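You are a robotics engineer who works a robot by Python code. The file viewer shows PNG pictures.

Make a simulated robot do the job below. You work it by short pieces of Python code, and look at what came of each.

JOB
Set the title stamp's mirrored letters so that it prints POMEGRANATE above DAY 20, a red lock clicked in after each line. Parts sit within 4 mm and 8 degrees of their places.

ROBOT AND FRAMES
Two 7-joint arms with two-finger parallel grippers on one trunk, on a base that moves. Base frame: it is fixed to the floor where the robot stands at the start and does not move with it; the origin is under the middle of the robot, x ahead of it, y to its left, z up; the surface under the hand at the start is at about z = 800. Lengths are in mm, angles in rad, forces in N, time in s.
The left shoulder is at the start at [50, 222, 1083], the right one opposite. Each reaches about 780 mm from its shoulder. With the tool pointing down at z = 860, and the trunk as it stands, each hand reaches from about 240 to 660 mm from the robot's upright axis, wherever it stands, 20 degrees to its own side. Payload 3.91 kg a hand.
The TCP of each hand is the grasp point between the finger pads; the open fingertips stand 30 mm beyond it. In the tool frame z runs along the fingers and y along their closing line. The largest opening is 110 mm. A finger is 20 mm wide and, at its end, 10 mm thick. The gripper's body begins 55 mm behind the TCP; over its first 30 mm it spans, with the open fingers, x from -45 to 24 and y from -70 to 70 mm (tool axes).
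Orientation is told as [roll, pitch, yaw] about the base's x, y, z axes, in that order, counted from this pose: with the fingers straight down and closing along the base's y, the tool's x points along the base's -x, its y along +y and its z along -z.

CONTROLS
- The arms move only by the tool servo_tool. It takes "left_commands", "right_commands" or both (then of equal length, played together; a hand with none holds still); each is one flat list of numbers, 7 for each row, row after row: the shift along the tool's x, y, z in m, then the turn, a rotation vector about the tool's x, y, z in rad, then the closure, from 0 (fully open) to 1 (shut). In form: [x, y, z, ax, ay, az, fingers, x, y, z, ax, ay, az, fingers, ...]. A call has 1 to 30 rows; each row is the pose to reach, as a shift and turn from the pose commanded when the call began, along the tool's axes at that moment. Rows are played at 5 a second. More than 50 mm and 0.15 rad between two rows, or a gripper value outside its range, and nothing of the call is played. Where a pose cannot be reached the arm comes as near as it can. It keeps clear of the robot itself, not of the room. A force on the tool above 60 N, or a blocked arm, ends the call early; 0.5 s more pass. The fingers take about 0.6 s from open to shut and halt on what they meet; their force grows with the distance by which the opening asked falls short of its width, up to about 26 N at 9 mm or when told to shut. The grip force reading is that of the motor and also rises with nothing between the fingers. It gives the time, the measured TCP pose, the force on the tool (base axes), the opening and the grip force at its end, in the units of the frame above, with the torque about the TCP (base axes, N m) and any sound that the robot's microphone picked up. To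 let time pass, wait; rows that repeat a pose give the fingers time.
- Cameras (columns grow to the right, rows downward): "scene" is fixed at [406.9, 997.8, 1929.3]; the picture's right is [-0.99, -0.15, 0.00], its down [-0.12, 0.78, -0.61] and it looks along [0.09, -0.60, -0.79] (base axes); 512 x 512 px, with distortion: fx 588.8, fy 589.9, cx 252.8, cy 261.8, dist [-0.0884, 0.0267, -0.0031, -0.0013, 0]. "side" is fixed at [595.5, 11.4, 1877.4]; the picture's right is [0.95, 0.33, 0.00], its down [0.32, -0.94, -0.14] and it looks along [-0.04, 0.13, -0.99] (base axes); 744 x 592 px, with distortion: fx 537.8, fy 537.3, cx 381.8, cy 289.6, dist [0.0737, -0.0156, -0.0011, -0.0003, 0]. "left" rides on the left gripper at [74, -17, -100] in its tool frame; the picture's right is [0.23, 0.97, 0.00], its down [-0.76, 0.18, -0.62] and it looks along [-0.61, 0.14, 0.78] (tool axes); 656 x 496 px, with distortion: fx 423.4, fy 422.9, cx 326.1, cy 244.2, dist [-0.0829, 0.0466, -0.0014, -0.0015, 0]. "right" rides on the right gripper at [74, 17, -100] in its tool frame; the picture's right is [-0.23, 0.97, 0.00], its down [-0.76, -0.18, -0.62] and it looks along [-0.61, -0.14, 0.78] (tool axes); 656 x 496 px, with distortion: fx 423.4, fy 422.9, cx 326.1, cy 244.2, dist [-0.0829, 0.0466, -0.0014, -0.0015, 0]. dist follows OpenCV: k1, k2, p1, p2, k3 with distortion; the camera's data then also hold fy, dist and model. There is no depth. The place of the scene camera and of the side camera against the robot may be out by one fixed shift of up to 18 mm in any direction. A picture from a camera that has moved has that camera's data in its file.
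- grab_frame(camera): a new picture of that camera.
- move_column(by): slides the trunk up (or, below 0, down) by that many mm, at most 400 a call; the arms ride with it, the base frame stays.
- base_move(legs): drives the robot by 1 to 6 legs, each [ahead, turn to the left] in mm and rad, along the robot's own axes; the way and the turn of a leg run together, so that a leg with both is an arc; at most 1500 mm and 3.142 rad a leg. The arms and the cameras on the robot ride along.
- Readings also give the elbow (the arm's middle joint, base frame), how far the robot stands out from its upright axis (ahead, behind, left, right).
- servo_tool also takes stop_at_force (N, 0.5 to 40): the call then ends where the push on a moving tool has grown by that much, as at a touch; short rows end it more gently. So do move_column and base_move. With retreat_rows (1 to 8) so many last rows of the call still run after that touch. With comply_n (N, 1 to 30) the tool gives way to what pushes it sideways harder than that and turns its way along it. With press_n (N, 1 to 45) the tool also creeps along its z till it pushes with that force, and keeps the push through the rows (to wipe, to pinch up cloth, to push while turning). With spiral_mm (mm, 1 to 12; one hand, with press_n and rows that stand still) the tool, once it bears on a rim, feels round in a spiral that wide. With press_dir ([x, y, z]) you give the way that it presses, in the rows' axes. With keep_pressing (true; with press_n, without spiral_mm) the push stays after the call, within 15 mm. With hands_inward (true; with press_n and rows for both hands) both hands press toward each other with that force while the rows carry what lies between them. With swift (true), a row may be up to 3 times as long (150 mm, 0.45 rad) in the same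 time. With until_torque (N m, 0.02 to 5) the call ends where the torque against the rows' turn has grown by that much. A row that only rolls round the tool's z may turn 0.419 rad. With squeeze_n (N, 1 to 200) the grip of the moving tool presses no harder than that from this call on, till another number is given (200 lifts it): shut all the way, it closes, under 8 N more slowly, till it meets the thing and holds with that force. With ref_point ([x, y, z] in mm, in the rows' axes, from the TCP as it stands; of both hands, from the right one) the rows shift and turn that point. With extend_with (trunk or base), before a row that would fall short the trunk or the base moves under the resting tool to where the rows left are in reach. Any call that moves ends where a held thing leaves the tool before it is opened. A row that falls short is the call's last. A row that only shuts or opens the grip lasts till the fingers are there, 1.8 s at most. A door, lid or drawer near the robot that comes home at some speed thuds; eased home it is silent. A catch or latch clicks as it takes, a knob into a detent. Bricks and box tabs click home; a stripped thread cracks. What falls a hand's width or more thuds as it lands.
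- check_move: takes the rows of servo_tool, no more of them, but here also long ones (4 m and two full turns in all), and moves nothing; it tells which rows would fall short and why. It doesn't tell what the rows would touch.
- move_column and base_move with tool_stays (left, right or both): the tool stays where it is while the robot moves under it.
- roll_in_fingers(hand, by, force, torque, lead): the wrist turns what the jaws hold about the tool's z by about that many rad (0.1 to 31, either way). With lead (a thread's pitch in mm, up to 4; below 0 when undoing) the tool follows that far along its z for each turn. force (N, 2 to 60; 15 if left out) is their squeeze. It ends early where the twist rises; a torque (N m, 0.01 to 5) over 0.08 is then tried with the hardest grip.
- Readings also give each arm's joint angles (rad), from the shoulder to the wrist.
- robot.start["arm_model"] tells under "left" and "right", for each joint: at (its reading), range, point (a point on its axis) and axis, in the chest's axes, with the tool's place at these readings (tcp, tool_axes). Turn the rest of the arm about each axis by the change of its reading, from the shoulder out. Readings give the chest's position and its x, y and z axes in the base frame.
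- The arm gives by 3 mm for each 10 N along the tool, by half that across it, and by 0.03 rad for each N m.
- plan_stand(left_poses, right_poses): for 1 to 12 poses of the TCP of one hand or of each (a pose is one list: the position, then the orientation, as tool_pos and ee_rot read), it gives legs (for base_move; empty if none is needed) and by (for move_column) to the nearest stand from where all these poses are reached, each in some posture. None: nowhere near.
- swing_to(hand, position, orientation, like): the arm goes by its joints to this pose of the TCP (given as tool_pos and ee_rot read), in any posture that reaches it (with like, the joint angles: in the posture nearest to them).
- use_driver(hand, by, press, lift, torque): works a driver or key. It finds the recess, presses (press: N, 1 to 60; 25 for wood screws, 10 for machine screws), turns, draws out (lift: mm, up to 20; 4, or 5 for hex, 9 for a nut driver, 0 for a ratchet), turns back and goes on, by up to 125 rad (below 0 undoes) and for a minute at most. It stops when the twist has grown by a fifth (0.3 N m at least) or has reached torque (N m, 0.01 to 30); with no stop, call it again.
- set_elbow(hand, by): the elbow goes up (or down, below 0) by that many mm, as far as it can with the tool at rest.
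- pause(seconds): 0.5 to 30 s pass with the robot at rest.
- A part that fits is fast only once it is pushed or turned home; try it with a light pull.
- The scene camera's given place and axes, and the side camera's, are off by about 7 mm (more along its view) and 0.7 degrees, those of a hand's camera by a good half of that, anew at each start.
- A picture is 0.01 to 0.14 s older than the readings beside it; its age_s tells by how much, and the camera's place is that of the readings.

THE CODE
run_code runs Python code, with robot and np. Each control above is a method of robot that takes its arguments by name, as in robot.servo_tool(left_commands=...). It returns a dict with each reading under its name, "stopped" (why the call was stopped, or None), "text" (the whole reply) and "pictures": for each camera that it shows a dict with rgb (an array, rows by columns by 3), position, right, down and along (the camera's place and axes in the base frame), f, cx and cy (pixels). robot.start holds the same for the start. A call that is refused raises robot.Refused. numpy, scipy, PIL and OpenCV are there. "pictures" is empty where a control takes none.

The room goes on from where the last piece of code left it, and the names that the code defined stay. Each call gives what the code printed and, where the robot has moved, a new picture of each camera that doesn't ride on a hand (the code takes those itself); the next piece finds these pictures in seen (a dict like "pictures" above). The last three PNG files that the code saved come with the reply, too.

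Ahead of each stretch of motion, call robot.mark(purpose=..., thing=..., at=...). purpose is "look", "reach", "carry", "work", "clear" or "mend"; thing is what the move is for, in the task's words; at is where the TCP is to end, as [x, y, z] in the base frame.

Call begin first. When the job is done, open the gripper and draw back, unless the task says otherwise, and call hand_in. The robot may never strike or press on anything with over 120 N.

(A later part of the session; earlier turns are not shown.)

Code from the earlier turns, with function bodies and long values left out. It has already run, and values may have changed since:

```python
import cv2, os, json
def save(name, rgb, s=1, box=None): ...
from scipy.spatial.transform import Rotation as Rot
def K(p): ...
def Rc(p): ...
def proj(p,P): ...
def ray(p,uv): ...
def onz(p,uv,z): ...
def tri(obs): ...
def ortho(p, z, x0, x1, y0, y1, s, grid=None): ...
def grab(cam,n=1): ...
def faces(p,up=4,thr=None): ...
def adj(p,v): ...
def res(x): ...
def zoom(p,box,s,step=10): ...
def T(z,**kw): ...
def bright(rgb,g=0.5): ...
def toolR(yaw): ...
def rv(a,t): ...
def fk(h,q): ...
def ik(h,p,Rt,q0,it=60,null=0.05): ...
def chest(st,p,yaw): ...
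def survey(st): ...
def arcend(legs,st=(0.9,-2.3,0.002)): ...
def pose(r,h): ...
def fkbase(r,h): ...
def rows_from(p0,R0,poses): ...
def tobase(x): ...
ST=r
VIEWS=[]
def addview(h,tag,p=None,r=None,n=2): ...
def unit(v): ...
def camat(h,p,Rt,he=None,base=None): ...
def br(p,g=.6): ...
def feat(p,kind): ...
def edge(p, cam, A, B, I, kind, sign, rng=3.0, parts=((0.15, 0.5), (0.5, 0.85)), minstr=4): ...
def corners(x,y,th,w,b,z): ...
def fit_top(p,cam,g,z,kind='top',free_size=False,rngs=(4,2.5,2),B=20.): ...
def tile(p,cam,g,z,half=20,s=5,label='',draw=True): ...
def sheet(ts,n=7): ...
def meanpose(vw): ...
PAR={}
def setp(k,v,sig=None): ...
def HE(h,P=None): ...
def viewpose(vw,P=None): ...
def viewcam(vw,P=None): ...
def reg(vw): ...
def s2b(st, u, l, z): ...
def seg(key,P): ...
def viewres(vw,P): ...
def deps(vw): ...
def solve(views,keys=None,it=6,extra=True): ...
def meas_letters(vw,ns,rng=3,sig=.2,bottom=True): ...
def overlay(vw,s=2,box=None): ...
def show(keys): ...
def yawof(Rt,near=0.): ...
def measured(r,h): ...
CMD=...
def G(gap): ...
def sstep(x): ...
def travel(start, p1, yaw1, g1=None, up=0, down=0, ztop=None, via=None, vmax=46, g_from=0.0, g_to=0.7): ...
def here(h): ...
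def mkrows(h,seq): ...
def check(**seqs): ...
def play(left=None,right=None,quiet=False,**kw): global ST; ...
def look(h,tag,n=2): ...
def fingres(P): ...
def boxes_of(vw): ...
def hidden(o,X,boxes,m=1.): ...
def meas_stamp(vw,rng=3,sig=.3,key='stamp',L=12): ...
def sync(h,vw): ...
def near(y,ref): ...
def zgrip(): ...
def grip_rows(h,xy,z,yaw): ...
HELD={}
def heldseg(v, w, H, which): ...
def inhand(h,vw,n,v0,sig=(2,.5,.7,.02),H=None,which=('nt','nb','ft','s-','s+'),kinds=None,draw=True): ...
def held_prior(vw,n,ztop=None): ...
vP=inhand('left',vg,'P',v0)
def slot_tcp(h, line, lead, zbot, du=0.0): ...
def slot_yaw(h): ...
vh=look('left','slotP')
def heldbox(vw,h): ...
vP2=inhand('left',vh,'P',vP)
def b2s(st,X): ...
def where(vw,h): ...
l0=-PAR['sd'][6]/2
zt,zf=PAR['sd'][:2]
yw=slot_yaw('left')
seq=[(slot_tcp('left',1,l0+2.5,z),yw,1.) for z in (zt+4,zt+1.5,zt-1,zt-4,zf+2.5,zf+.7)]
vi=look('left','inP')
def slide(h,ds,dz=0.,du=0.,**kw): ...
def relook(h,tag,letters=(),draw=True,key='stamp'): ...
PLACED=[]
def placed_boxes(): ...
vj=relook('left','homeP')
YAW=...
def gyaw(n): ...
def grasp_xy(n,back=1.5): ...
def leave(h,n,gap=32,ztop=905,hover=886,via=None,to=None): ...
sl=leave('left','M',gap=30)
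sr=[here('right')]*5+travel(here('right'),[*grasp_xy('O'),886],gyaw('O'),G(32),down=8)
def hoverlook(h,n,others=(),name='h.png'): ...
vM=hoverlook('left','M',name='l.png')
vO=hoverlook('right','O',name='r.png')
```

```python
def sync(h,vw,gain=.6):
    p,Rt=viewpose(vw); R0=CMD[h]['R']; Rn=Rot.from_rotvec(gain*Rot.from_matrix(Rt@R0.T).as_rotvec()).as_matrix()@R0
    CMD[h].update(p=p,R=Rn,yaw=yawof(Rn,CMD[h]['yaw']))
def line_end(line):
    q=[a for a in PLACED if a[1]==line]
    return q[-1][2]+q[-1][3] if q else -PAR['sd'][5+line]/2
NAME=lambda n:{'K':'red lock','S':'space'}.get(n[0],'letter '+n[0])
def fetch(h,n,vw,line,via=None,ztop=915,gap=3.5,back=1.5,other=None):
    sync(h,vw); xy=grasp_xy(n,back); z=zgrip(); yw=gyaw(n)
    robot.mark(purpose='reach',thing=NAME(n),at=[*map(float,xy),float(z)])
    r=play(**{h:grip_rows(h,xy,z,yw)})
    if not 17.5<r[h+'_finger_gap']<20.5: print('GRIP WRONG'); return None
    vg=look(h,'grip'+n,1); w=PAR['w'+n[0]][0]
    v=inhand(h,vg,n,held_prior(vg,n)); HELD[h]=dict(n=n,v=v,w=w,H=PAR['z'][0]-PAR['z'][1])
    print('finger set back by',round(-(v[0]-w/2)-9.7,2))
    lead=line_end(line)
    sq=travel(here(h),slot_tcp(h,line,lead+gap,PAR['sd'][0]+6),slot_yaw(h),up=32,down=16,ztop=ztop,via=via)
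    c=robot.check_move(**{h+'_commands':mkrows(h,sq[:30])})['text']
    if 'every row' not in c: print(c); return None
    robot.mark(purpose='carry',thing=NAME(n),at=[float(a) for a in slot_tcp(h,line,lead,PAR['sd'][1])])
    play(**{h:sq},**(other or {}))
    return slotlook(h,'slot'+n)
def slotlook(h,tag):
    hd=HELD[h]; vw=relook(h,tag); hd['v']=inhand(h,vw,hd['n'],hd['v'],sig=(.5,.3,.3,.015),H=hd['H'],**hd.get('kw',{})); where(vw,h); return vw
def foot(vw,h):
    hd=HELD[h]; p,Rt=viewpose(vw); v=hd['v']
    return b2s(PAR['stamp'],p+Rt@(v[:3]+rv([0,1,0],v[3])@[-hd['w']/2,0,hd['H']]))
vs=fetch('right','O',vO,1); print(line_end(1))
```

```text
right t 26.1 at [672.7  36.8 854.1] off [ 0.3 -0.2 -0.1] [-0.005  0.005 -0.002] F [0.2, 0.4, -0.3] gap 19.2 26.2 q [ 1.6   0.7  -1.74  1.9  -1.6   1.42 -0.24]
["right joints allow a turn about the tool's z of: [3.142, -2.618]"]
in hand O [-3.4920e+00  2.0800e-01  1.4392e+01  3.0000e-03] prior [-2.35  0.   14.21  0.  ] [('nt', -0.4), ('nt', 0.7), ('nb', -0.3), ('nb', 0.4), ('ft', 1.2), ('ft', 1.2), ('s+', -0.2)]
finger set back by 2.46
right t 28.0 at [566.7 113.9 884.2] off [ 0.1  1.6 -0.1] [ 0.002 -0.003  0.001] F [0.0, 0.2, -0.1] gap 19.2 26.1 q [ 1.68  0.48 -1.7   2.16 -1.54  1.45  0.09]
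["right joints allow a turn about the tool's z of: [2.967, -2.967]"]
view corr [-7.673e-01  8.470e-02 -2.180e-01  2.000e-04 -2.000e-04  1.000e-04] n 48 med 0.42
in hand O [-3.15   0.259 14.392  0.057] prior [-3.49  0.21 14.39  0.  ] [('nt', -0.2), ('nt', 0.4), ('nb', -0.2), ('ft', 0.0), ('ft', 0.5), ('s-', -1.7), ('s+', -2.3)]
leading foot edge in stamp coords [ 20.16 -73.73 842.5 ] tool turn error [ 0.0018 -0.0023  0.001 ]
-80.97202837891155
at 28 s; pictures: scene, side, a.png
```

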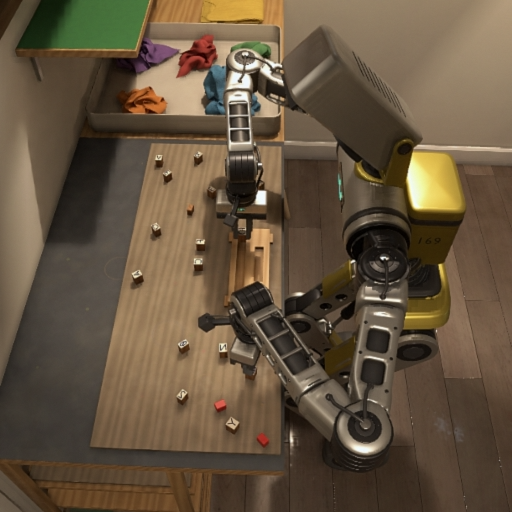

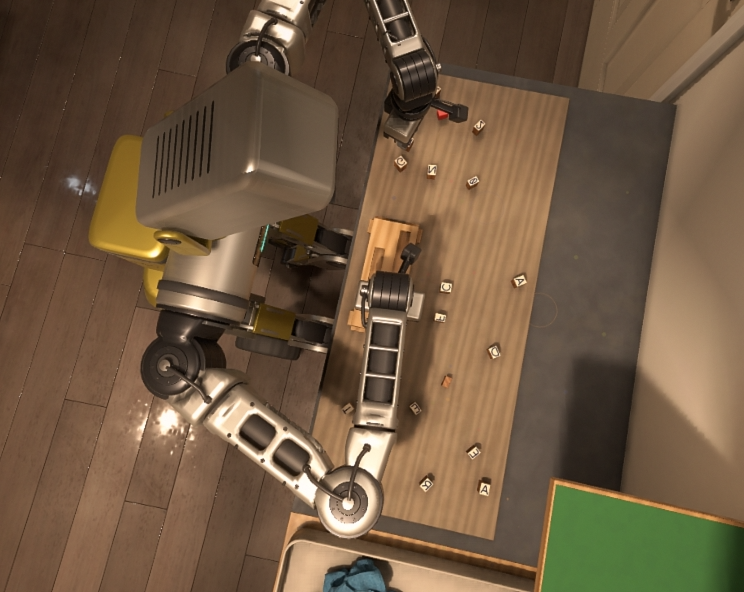

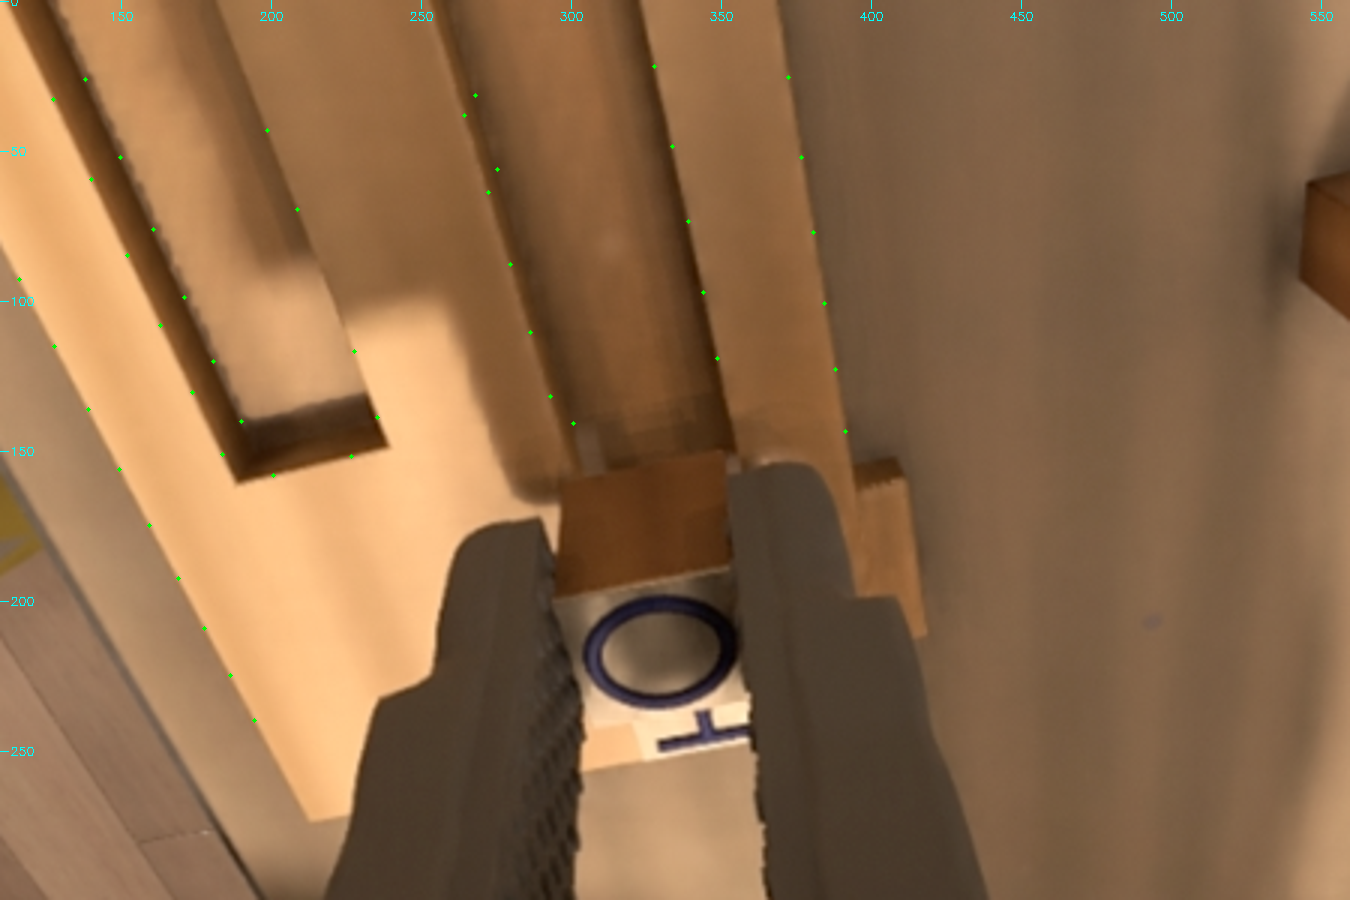

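```python
vg=[a for a in VIEWS if a['tag']=='gripO'][0]
def dots(vw,box,s):
    im=zoom(br(vw['p'],.7),box,s).copy()
    for uv in vw.get('held',[]): cv2.circle(im,tuple(int(round(a)) for a in (uv-box[:2]+.5)*s-.5),2,(0,255,0),-1)
    return im
save('b.png',np.hstack([dots(vg,(275,135,385,265),6),dots(vs,(275,135,385,265),6)]))
sd=solve(VIEWS,it=3); show(['heleft','heright','z','B','fing','stamp','sd']); where(vs,'right')
```

```text
heleft [-1.1317e+00  1.8660e-01 -3.1457e+00 -1.3000e-03  4.8000e-03 -3.0000e-03] [2.370e-01 1.010e+00 1.261e+00 1.000e-03 1.000e-03 1.000e-03]
heright [-1.0333e+00 -1.6810e-01  1.9826e+00 -8.0000e-04 -4.1000e-03 -5.9000e-03] [2.090e-01 1.010e+00 1.264e+00 1.000e-03 1.000e-03 1.000e-03]
z [840.57 813.94] [1.607 1.619]
B [19.41] [0.087]
fing [ 9.68  0.95 25.07] [0.072 0.106 1.594]
stamp [5.3771e+02 1.7451e+02 1.3000e-01] [0.196 0.233 0.001]
sd [837.32 827.52 107.84  44.89  21.    20.85 189.27 102.3 ] [1.6   1.618 0.173 0.075 0.042 0.062 1.187 0.383]
leading foot edge in stamp coords [ 20.18 -73.67 842.58] tool turn error [ 0.0018 -0.0023  0.0003]
at 28 s; pictures: b.png
```

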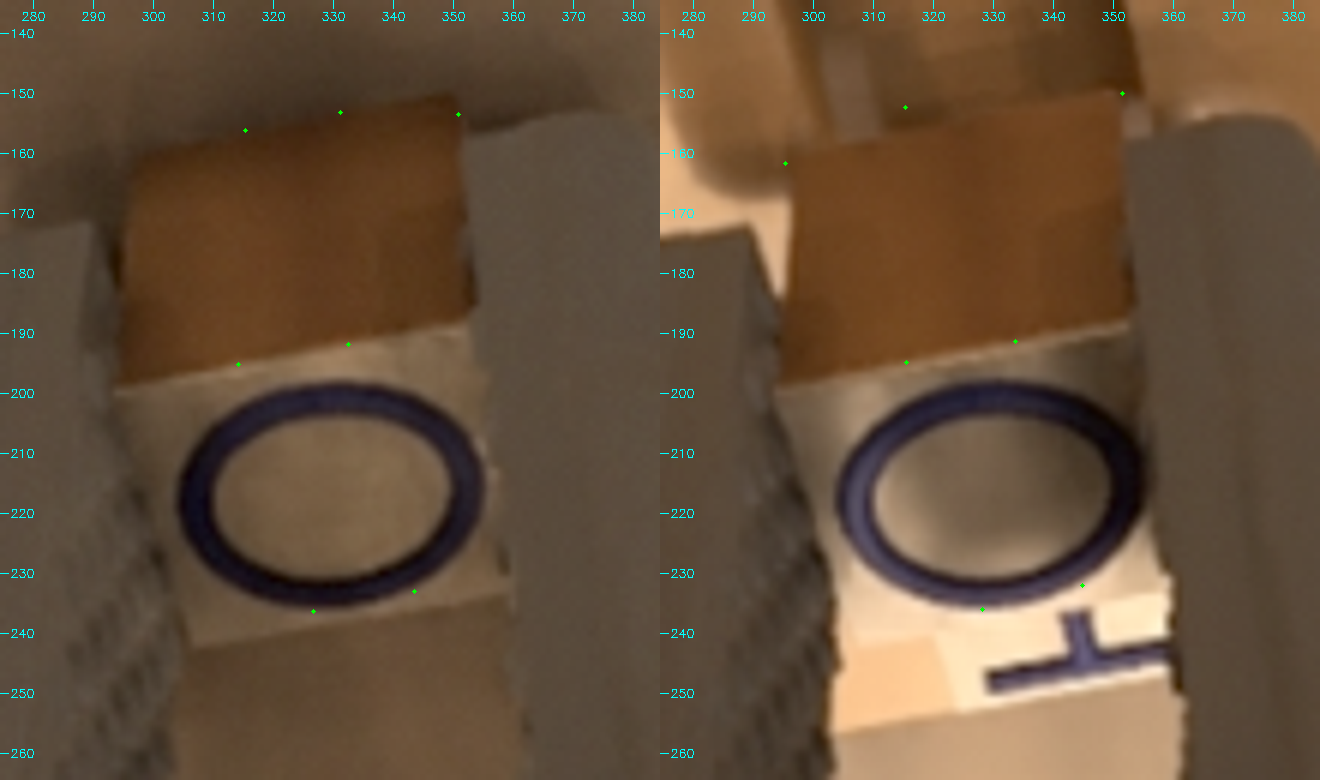

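```python
HELD['right']['v']=np.array([-3.45,.15,14.4,0.]); where(vs,'right')
def drawplaced(vw,box,s):
    im=zoom(br(vw['p'],.8),box,s,20).copy(); cam=viewcam(vw)
    for n,line,lead,w,H in PLACED:
        c=s2b(PAR['stamp'],PAR['sd'][4]*(1 if line==1 else -1),lead+w/2,0); C=corners(c[0],c[1],PAR['stamp'][2],w,19.5,PAR['sd'][1]+H)
        px=(proj(cam,C)-box[:2]+.5)*s-.5
        if px.min()>-2000: cv2.polylines(im,[(px*16).astype(np.int32)],True,(0,255,0),1,cv2.LINE_AA,4)
    return im
save('b.png',drawplaced(vs,(260,170,400,290),7))
save('c.png',zoom(seen['side'],(340,280,430,350),10))
```

```text
leading foot edge in stamp coords [ 20.07 -75.49 843.02] tool turn error [ 0.0018 -0.0023  0.0003]
at 28 s; pictures: b.png, c.png
```

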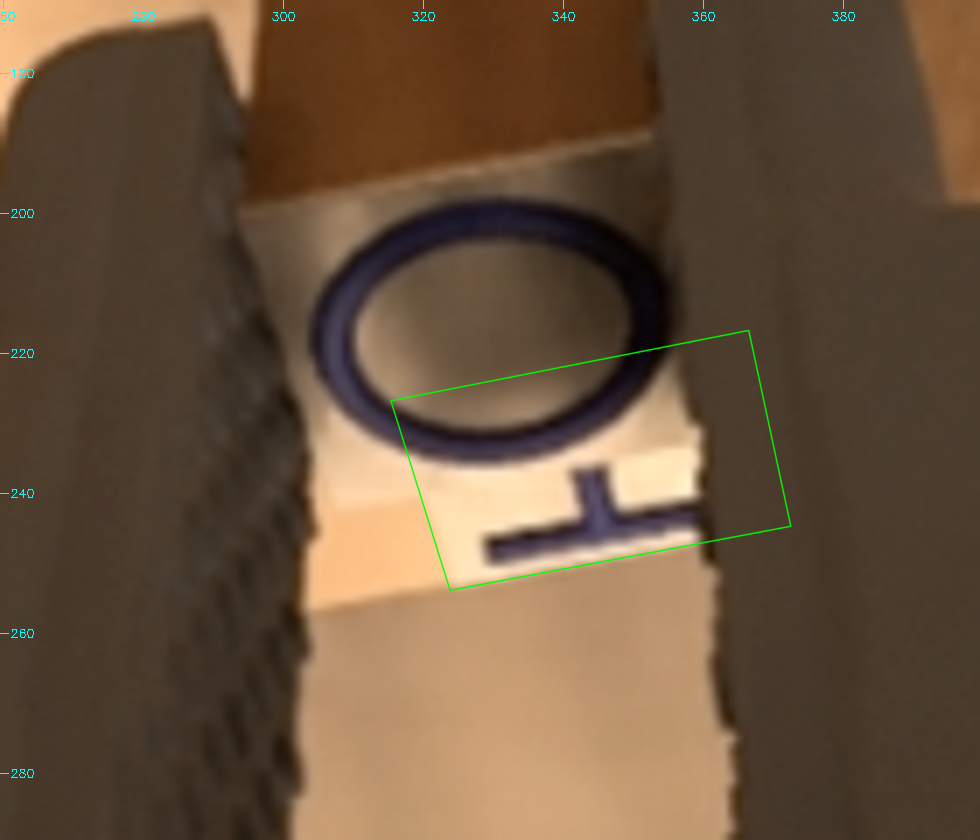

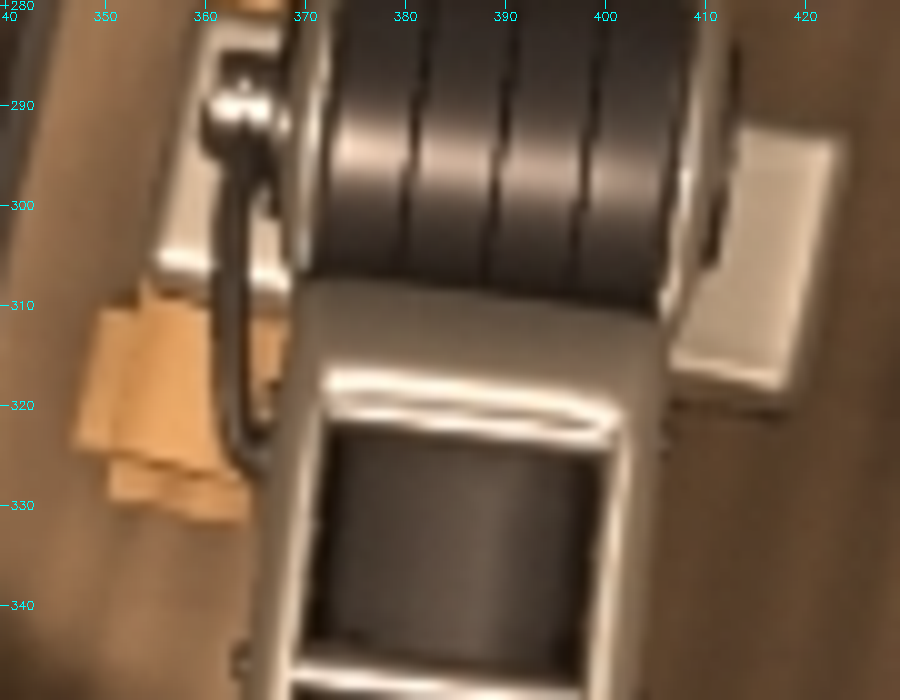

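```python
def rel(h,ds,g=None):
    # pure shifts in stamp axes (u, l, z) from the commanded pose; the orientation stays as commanded
    th=PAR['stamp'][2]; Rs=rv([0,0,1],th); R0=CMD[h]['R']; out=[]
    for i,d in enumerate(ds): out+=list(R0.T@Rs@np.array(d[:3],float)/1000)+[0,0,0,d[3] if len(d)>3 else CMD[h]['g'] if g is None else g]
    return [float(a) for a in out]
def playrel(h,ds,**kw):
    global ST
    r=robot.servo_tool(**{h+'_commands':rel(h,ds)},**kw); ST=r; mp,mR=measured(r,h)
    if len(ds[-1])>3 and not r['stopped']: CMD[h]['g']=ds[-1][3]
    CMD[h]['p']=mp
    print(h,'t',r['clock'],'at',mp.round(1),'F',r[h+'_wrist_force'],'gap',r[h+'_finger_gap'],r[h+'_finger_force'])
    ex=[l for l in r['text'].split('\n') if not l.startswith(('clock','left_','right_','trunk travel','robot x','stands out','chest ','left joints','right joints'))]
    if ex: print(ex)
    return r
def slotlook(h,tag):
    hd=HELD[h]; vw=relook(h,tag)
    v=inhand(h,vw,hd['n'],hd['v'],sig=(2,.01,.01,.0001),H=hd['H'],which=('nt',),**hd.get('kw',{}))
    if abs(v[0]-hd['v'][0])>.5: print('MOVED IN HAND')
    where(vw,h); return vw
def insert(h,vw,line,gap=3.,over=2.5,zoff=.8):
    f=foot(vw,h); u=PAR['sd'][4]*(1 if line==1 else -1); lead=line_end(line); zt,zf=PAR['sd'][:2]
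    tg=[(u,lead+gap,z) for z in (zt+3,zt+.5,zt-2,zt-6,zf+zoff+.5)]+[(u,lead+d,zf+zoff) for d in np.arange(gap-1.3,-over-.01,-.75)]
    robot.mark(purpose='carry',thing=NAME(HELD[h]['n']),at=[float(a) for a in slot_tcp(h,line,lead,zf)])
    playrel(h,[np.array(t)-f for t in tg],stop_at_force=3.5)
    vw=slotlook(h,'in'+HELD[h]['n']); print('wanted',round(u,2),round(lead,2),round(zf,2)); return vw
vi=insert('right',vs,1)
```

```text
right t 30.9 at [568.  109.2 868.9] F [0.0, 1.4, -0.1] gap 19.2 25.5
["stopped in row 11 (right hand): the force on the tool changed by as much as was asked; the commanded pose now lies on the row's line, as far along as the tool got"]
view corr [ 5.980e-02  1.564e-01  3.047e-01  4.000e-04 -4.000e-04  3.000e-04] n 48 med 0.22
in hand O [-3.458  0.15  14.4    0.   ] prior [-3.45  0.15 14.4   0.  ] [('nt', 0.0), ('nt', -0.0)]
leading foot edge in stamp coords [ 21.25 -80.74 828.47] tool turn error [0.0074 0.0003 0.0012]
wanted 21.0 -80.97 827.52
at 31 s; pictures: scene, side, a.png
```

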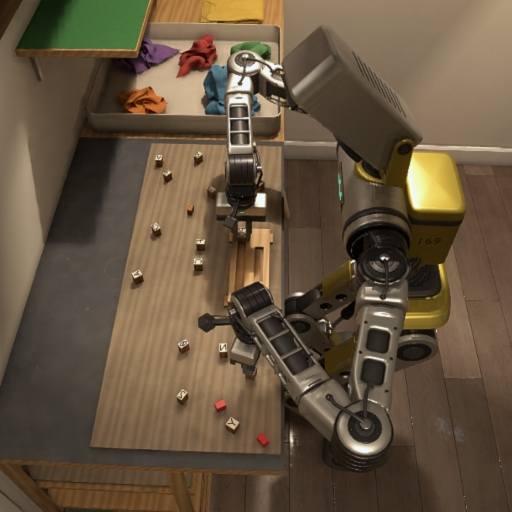

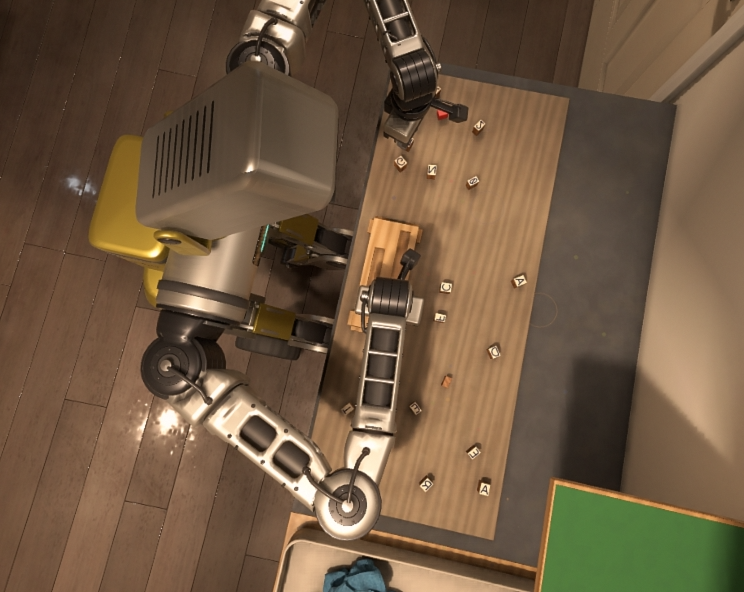

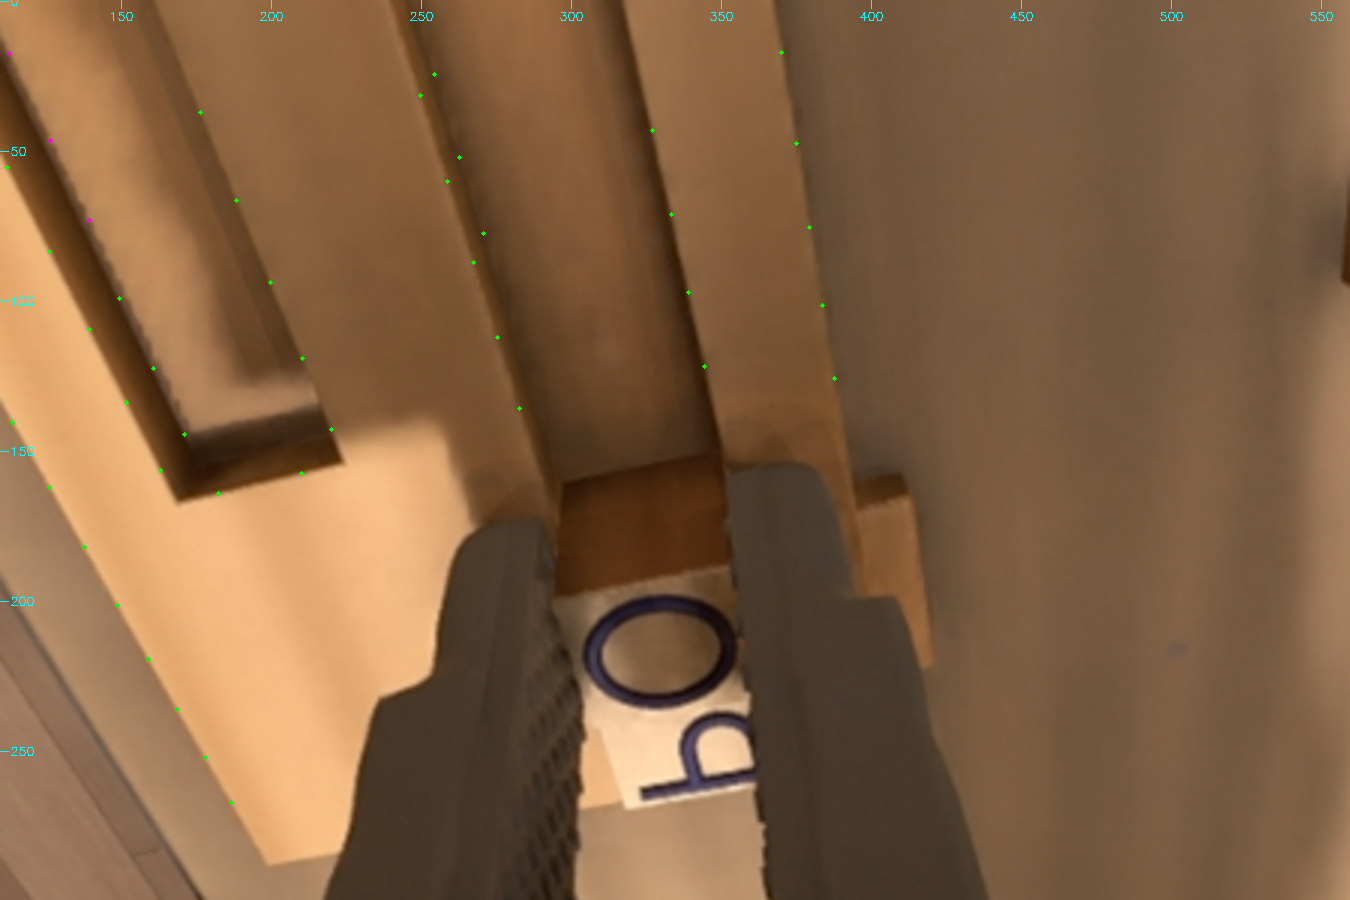

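```python
def record(h,vw,line):
    hd=HELD[h]; f=foot(vw,h); PLACED.append((hd['n'],line,float(f[1]),hd['w'],hd['H'])); HELD[h]=None; sync(h,vw); print(PLACED[-1])
record('right',vi,1)
sr=leave('right','E1'); print(len(sr),np.degrees(gyaw('E1')))
check(right=sr+grip_rows('right',grasp_xy('E1'),zgrip(),gyaw('E1'))[2:3])
```

```text
('O', 1, -80.74315872236747, np.float64(17.332150462149226), np.float64(26.62707041998658))
21 55.90561268468626
right every row is in reach
at 31 s; pictures: scene, side
```

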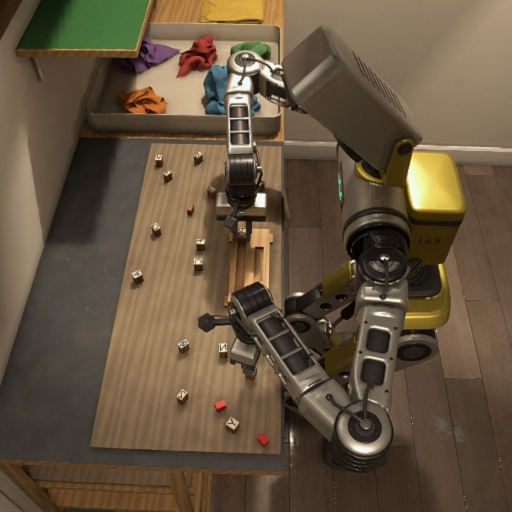

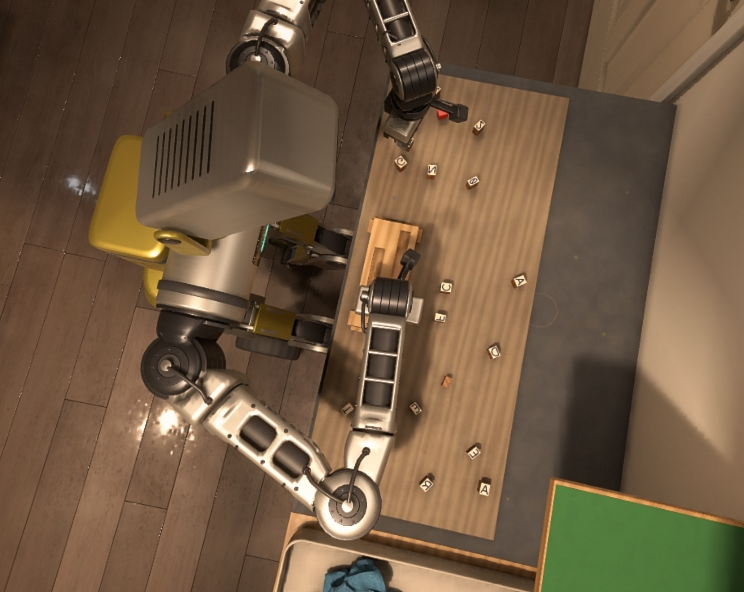

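```python
robot.mark(purpose='clear',thing='letter O',at=[*map(float,grasp_xy('E1')),886])
play(right=sr)
vE=hoverlook('right','E1',name='r.png')
vs=fetch('left','M',vM,1); print(line_end(1))
```

```text
right t 35.4 at [671.6 -51.9 886.5] off [-0.  -2.1  0.5] [-0.008  0.003 -0.003] F [0.1, -0.3, 0.3] gap 31.0 0.0 q [ 1.62  1.   -1.65  2.   -1.56  1.54 -3.  ]
["right joints allow a turn about the tool's z of: [5.934, 0.0]"]
E1 moved [-0.     0.002 -0.001] w [12.95] view [ 0.006 -0.258  0.12  -0.    -0.     0.   ] res [ 0.7  0.   0.  -0.4  0.   0.8 -0.5  0.2] cmd err [ 0.3 -1.5  0.6]
left t 36.8 at [490.6 444.9 854.2] off [-0.8  0.5  0.1] [-0.006 -0.001  0.   ] F [-0.2, 0.2, 1.0] gap 19.0 26.1 q [ 1.4   1.44 -1.56  2.44  1.44 -1.48 -2.43]
["left joints allow a turn about the tool's z of: [0.524, -5.411]"]
in hand M [-0.921 -0.23  13.906 -0.021] prior [-0.82  0.   13.82  0.  ] [('nt', 0.3), ('nt', -0.3), ('nb', 0.7), ('nb', -0.1), ('ft', 0.7), ('ft', 0.9), ('s-', -1.4), ('s+', -1.0)]
finger set back by 0.79
left t 40.6 at [567.7 129.  884.4] off [2.6 0.2 0.6] [ 0.001 -0.002  0.006] F [0.2, -0.9, 0.3] gap 19.0 26.5 q [ 1.56  0.15 -1.59  1.9   1.55 -1.56  0.2 ]
["left joints allow a turn about the tool's z of: [3.142, -2.793]"]
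view corr [-1.2074e+00  5.9900e-01 -6.3800e-02  1.1000e-03  2.0000e-04  0.0000e+00] n 42 med 0.35
in hand M [-0.874 -0.23  13.906 -0.021] prior [-0.92 -0.23 13.91 -0.02] [('nt', 0.4), ('nt', -0.4)]
leading foot edge in stamp coords [ 22.57 -59.14 843.92] tool turn error [ 0.0021 -0.0021  0.0058]
-63.41100826021824
at 41 s; pictures: scene, side, r.png, a.png
```

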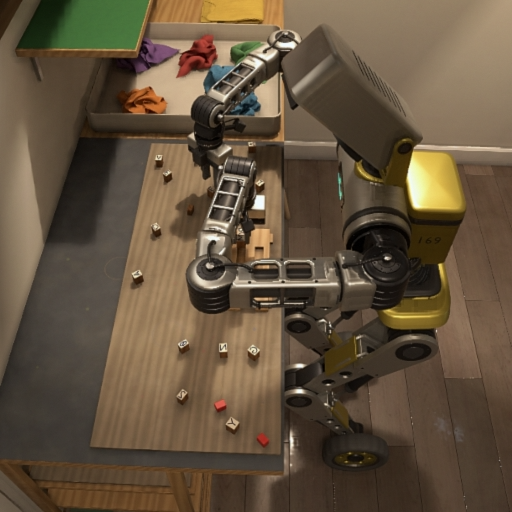

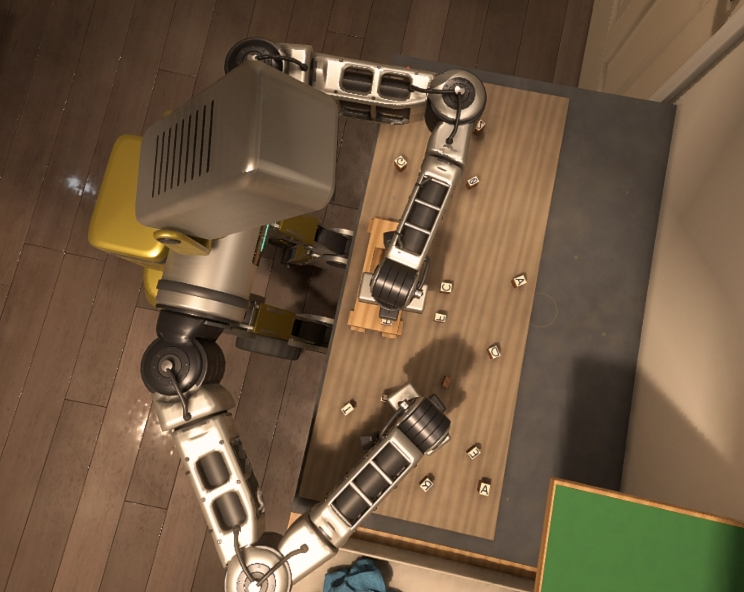

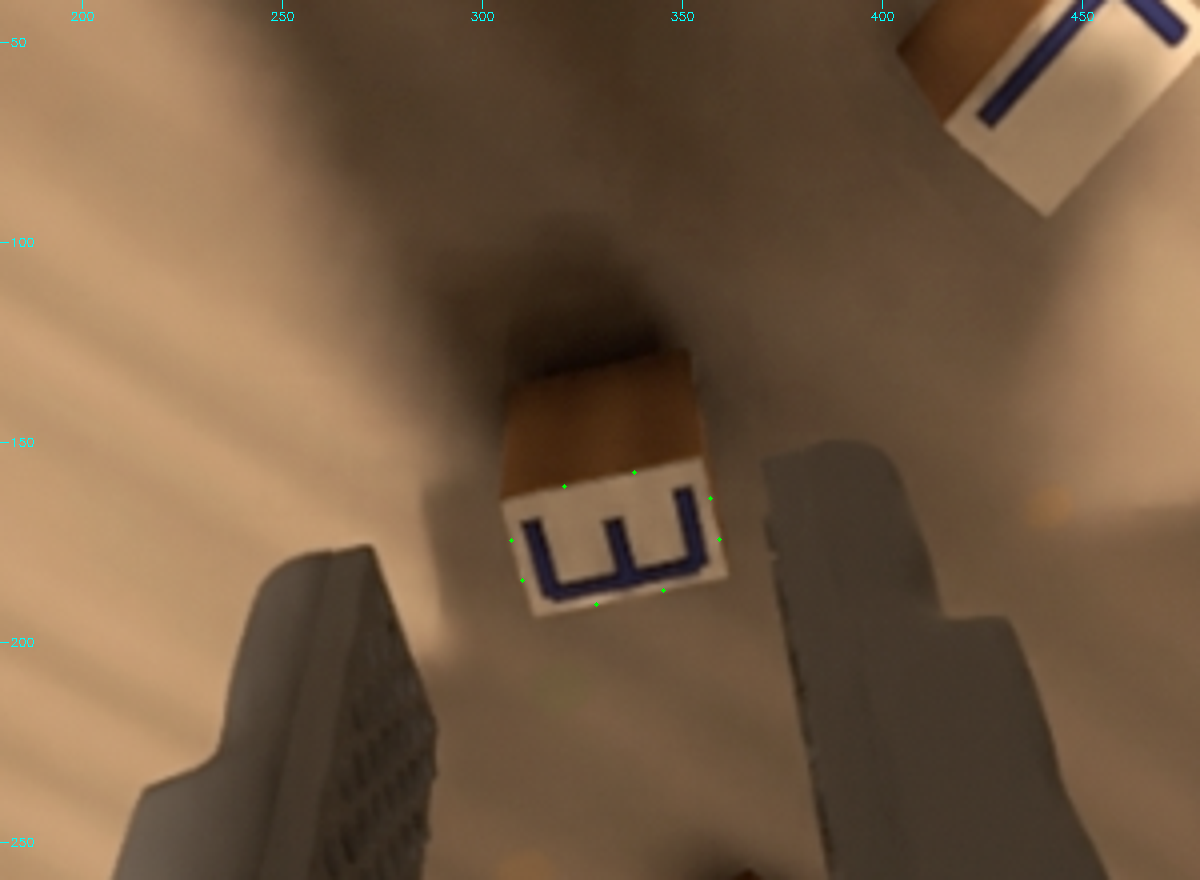

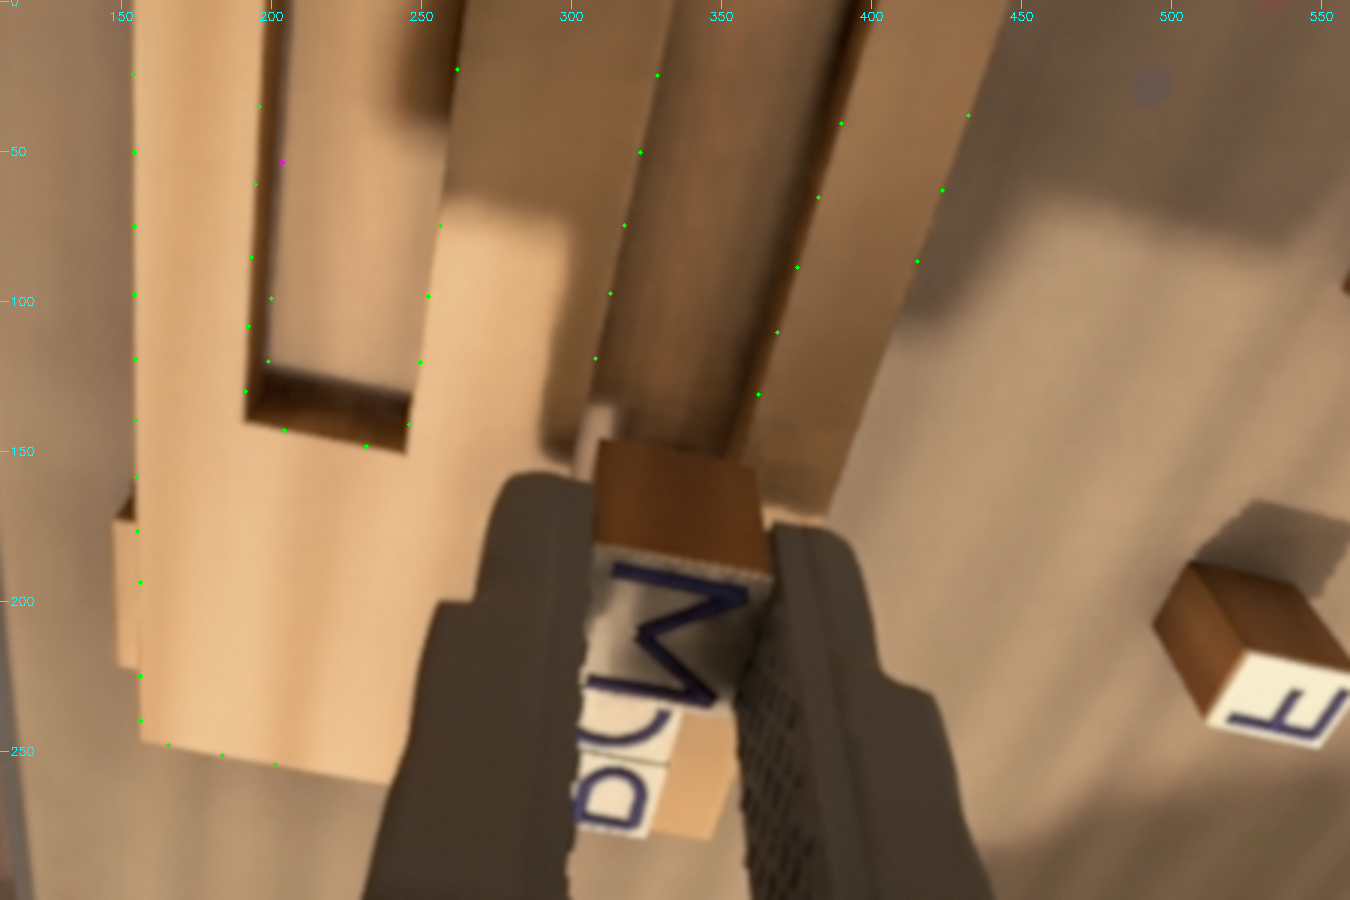

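```python
vi=insert('left',vs,1)
```

```text
left t 43.0 at [565.5 124.2 868.7] F [-0.7, 2.0, 0.6] gap 19.0 26.3
view corr [ 1.2240e-01  1.1125e+00 -3.4790e-01  5.0000e-04 -7.0000e-04 -9.0000e-04] n 38 med 0.33
in hand M [-0.908 -0.23  13.906 -0.021] prior [-0.92 -0.23 13.91 -0.02] [('nt', 0.5), ('nt', -0.5)]
leading foot edge in stamp coords [ 20.84 -63.6  828.15] tool turn error [ 0.0039 -0.0012  0.0032]
wanted 21.0 -63.41 827.52
at 43 s; pictures: scene, side, a.png
```

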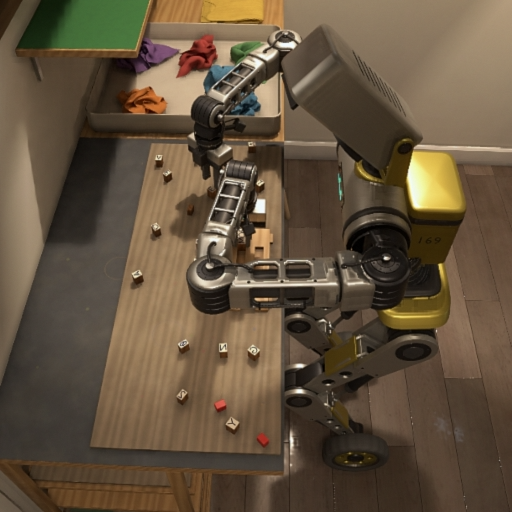

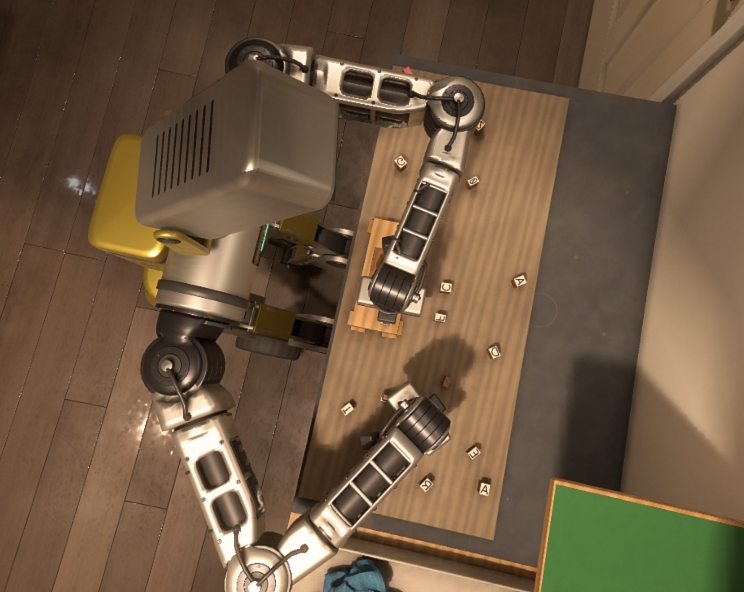

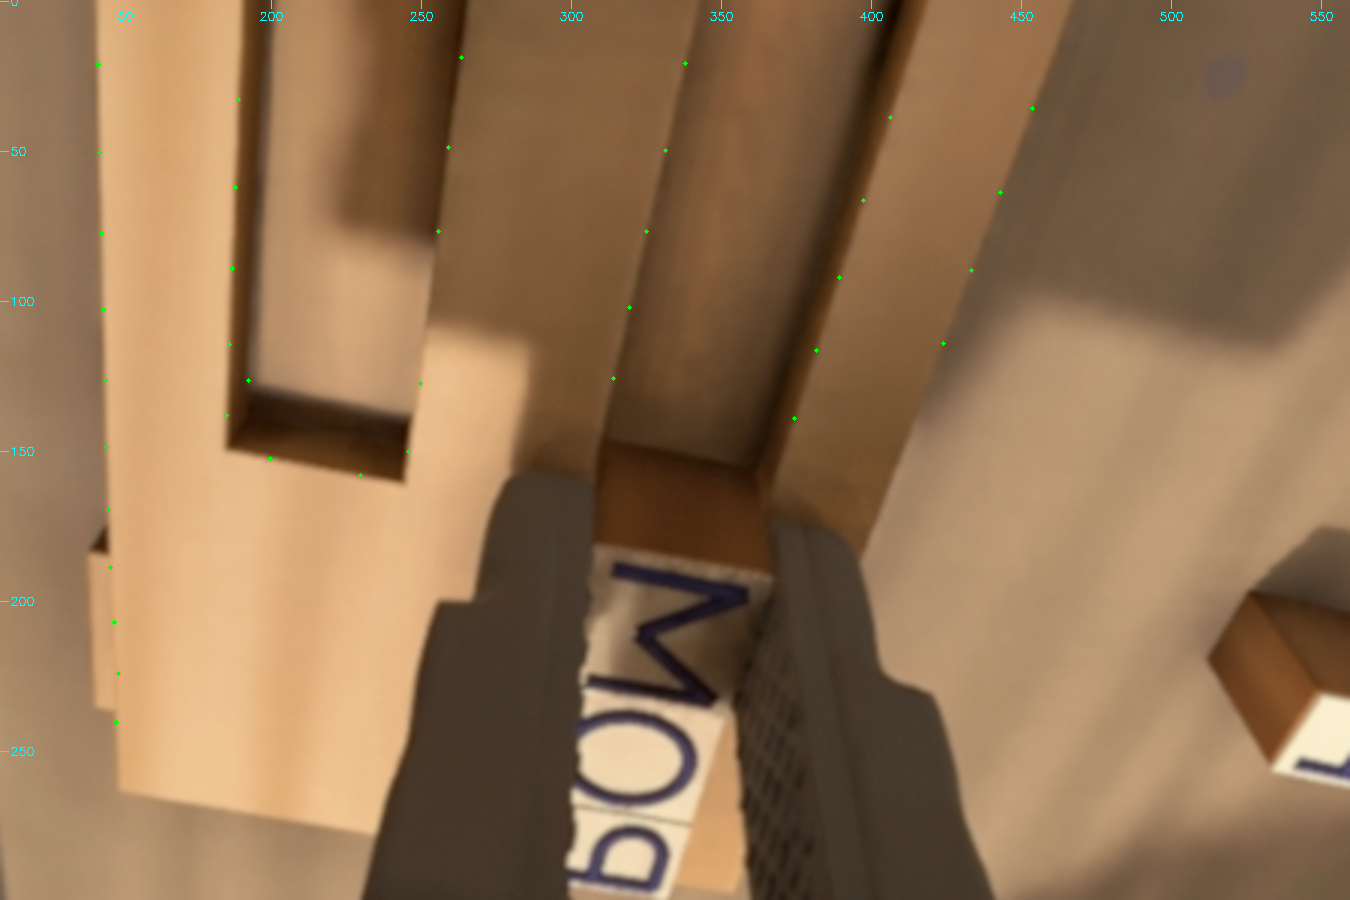

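```python
HELD['left']['v'][3]=-.008
record('left',vi,1)
def next_hover(h,done,n,**kw):
    sq=leave(h,n,**kw); c=robot.check_move(**{h+'_commands':mkrows(h,sq[:30])})['text']
    if 'every row' not in c: print(c); raise RuntimeError('reach')
    robot.mark(purpose='clear',thing=NAME(done),at=[float(a) for a in sq[-1][0]])
    play(**{h:sq})
    return hoverlook(h,n,name='h.png') if n[0] not in 'KS' else look(h,'hover'+n)
_inhand=inhand
def inhand(h,vw,n,v0,sig=(2,.3,.5,.008),**kw): return _inhand(h,vw,n,v0,sig=sig,**kw)
vG=next_hover('left','M','G')
vs=fetch('right','E1',vE,1); print(line_end(1))
```

```text
('M', 1, -63.26325575413229, np.float64(19.141146455540717), np.float64(26.63110199063692))
left t 45.4 at [495.2 399.6 884.2] off [ 1.8 -2.1 -1.8] [-0.008 -0.001  0.001] F [-0.1, 0.5, 0.9] gap 32.1 0.1 q [ 1.49  1.28 -1.53  2.49  1.54 -1.56 -1.05]
["left joints allow a turn about the tool's z of: [1.92, -4.014]"]
G moved [0.089 0.032 0.021] w [16.52] view [-0.664 -0.465  0.831 -0.     0.    -0.   ] res [ 0.4  0.7  0.2  0.1  0.7  0.5  0.3 -0.2 -0.3  0.1] cmd err [ 0.8 -2.7 -0.9]
right t 46.8 at [672.4 -50.  854.1] off [ 0.7 -0.3 -0.1] [ 0.002 -0.006 -0.005] F [-0.5, 0.9, -0.9] gap 18.7 26.1 q [ 1.56  1.   -1.7   2.   -1.63  1.45 -2.98]
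["right joints allow a turn about the tool's z of: [5.934, 0.0]"]
in hand E1 [-4.6880e+00 -1.8800e-01  1.3422e+01  1.0000e-03] prior [-4.17  0.   13.42  0.  ] [('nt', 0.8), ('nt', -0.4), ('ft', 0.7), ('ft', 0.7), ('s+', 0.4)]
finger set back by 1.46
right t 51.5 at [562.7 148.5 882.1] off [ 0.2  0.5 -1.3] [ 0.    -0.001 -0.004] F [-0.6, 0.1, 0.0] gap 18.7 26.0 q [ 1.7   0.35 -1.71  2.07 -1.52  1.43  0.13]
["right joints allow a turn about the tool's z of: [2.793, -3.142]"]
view corr [ 2.310e-02  3.100e-03  4.891e-01  1.000e-04 -1.000e-04  1.000e-04] n 53 med 0.23
in hand E1 [-4.7440e+00 -1.8800e-01  1.3422e+01  1.0000e-03] prior [-4.69 -0.19 13.42  0.  ] [('nt', 1.2), ('nt', -1.2)]
leading foot edge in stamp coords [ 21.44 -39.52 842.68] tool turn error [ 0.001  -0.0017 -0.0039]
-44.12210929859157
at 51 s; pictures: scene, side, h.png, a.png
```

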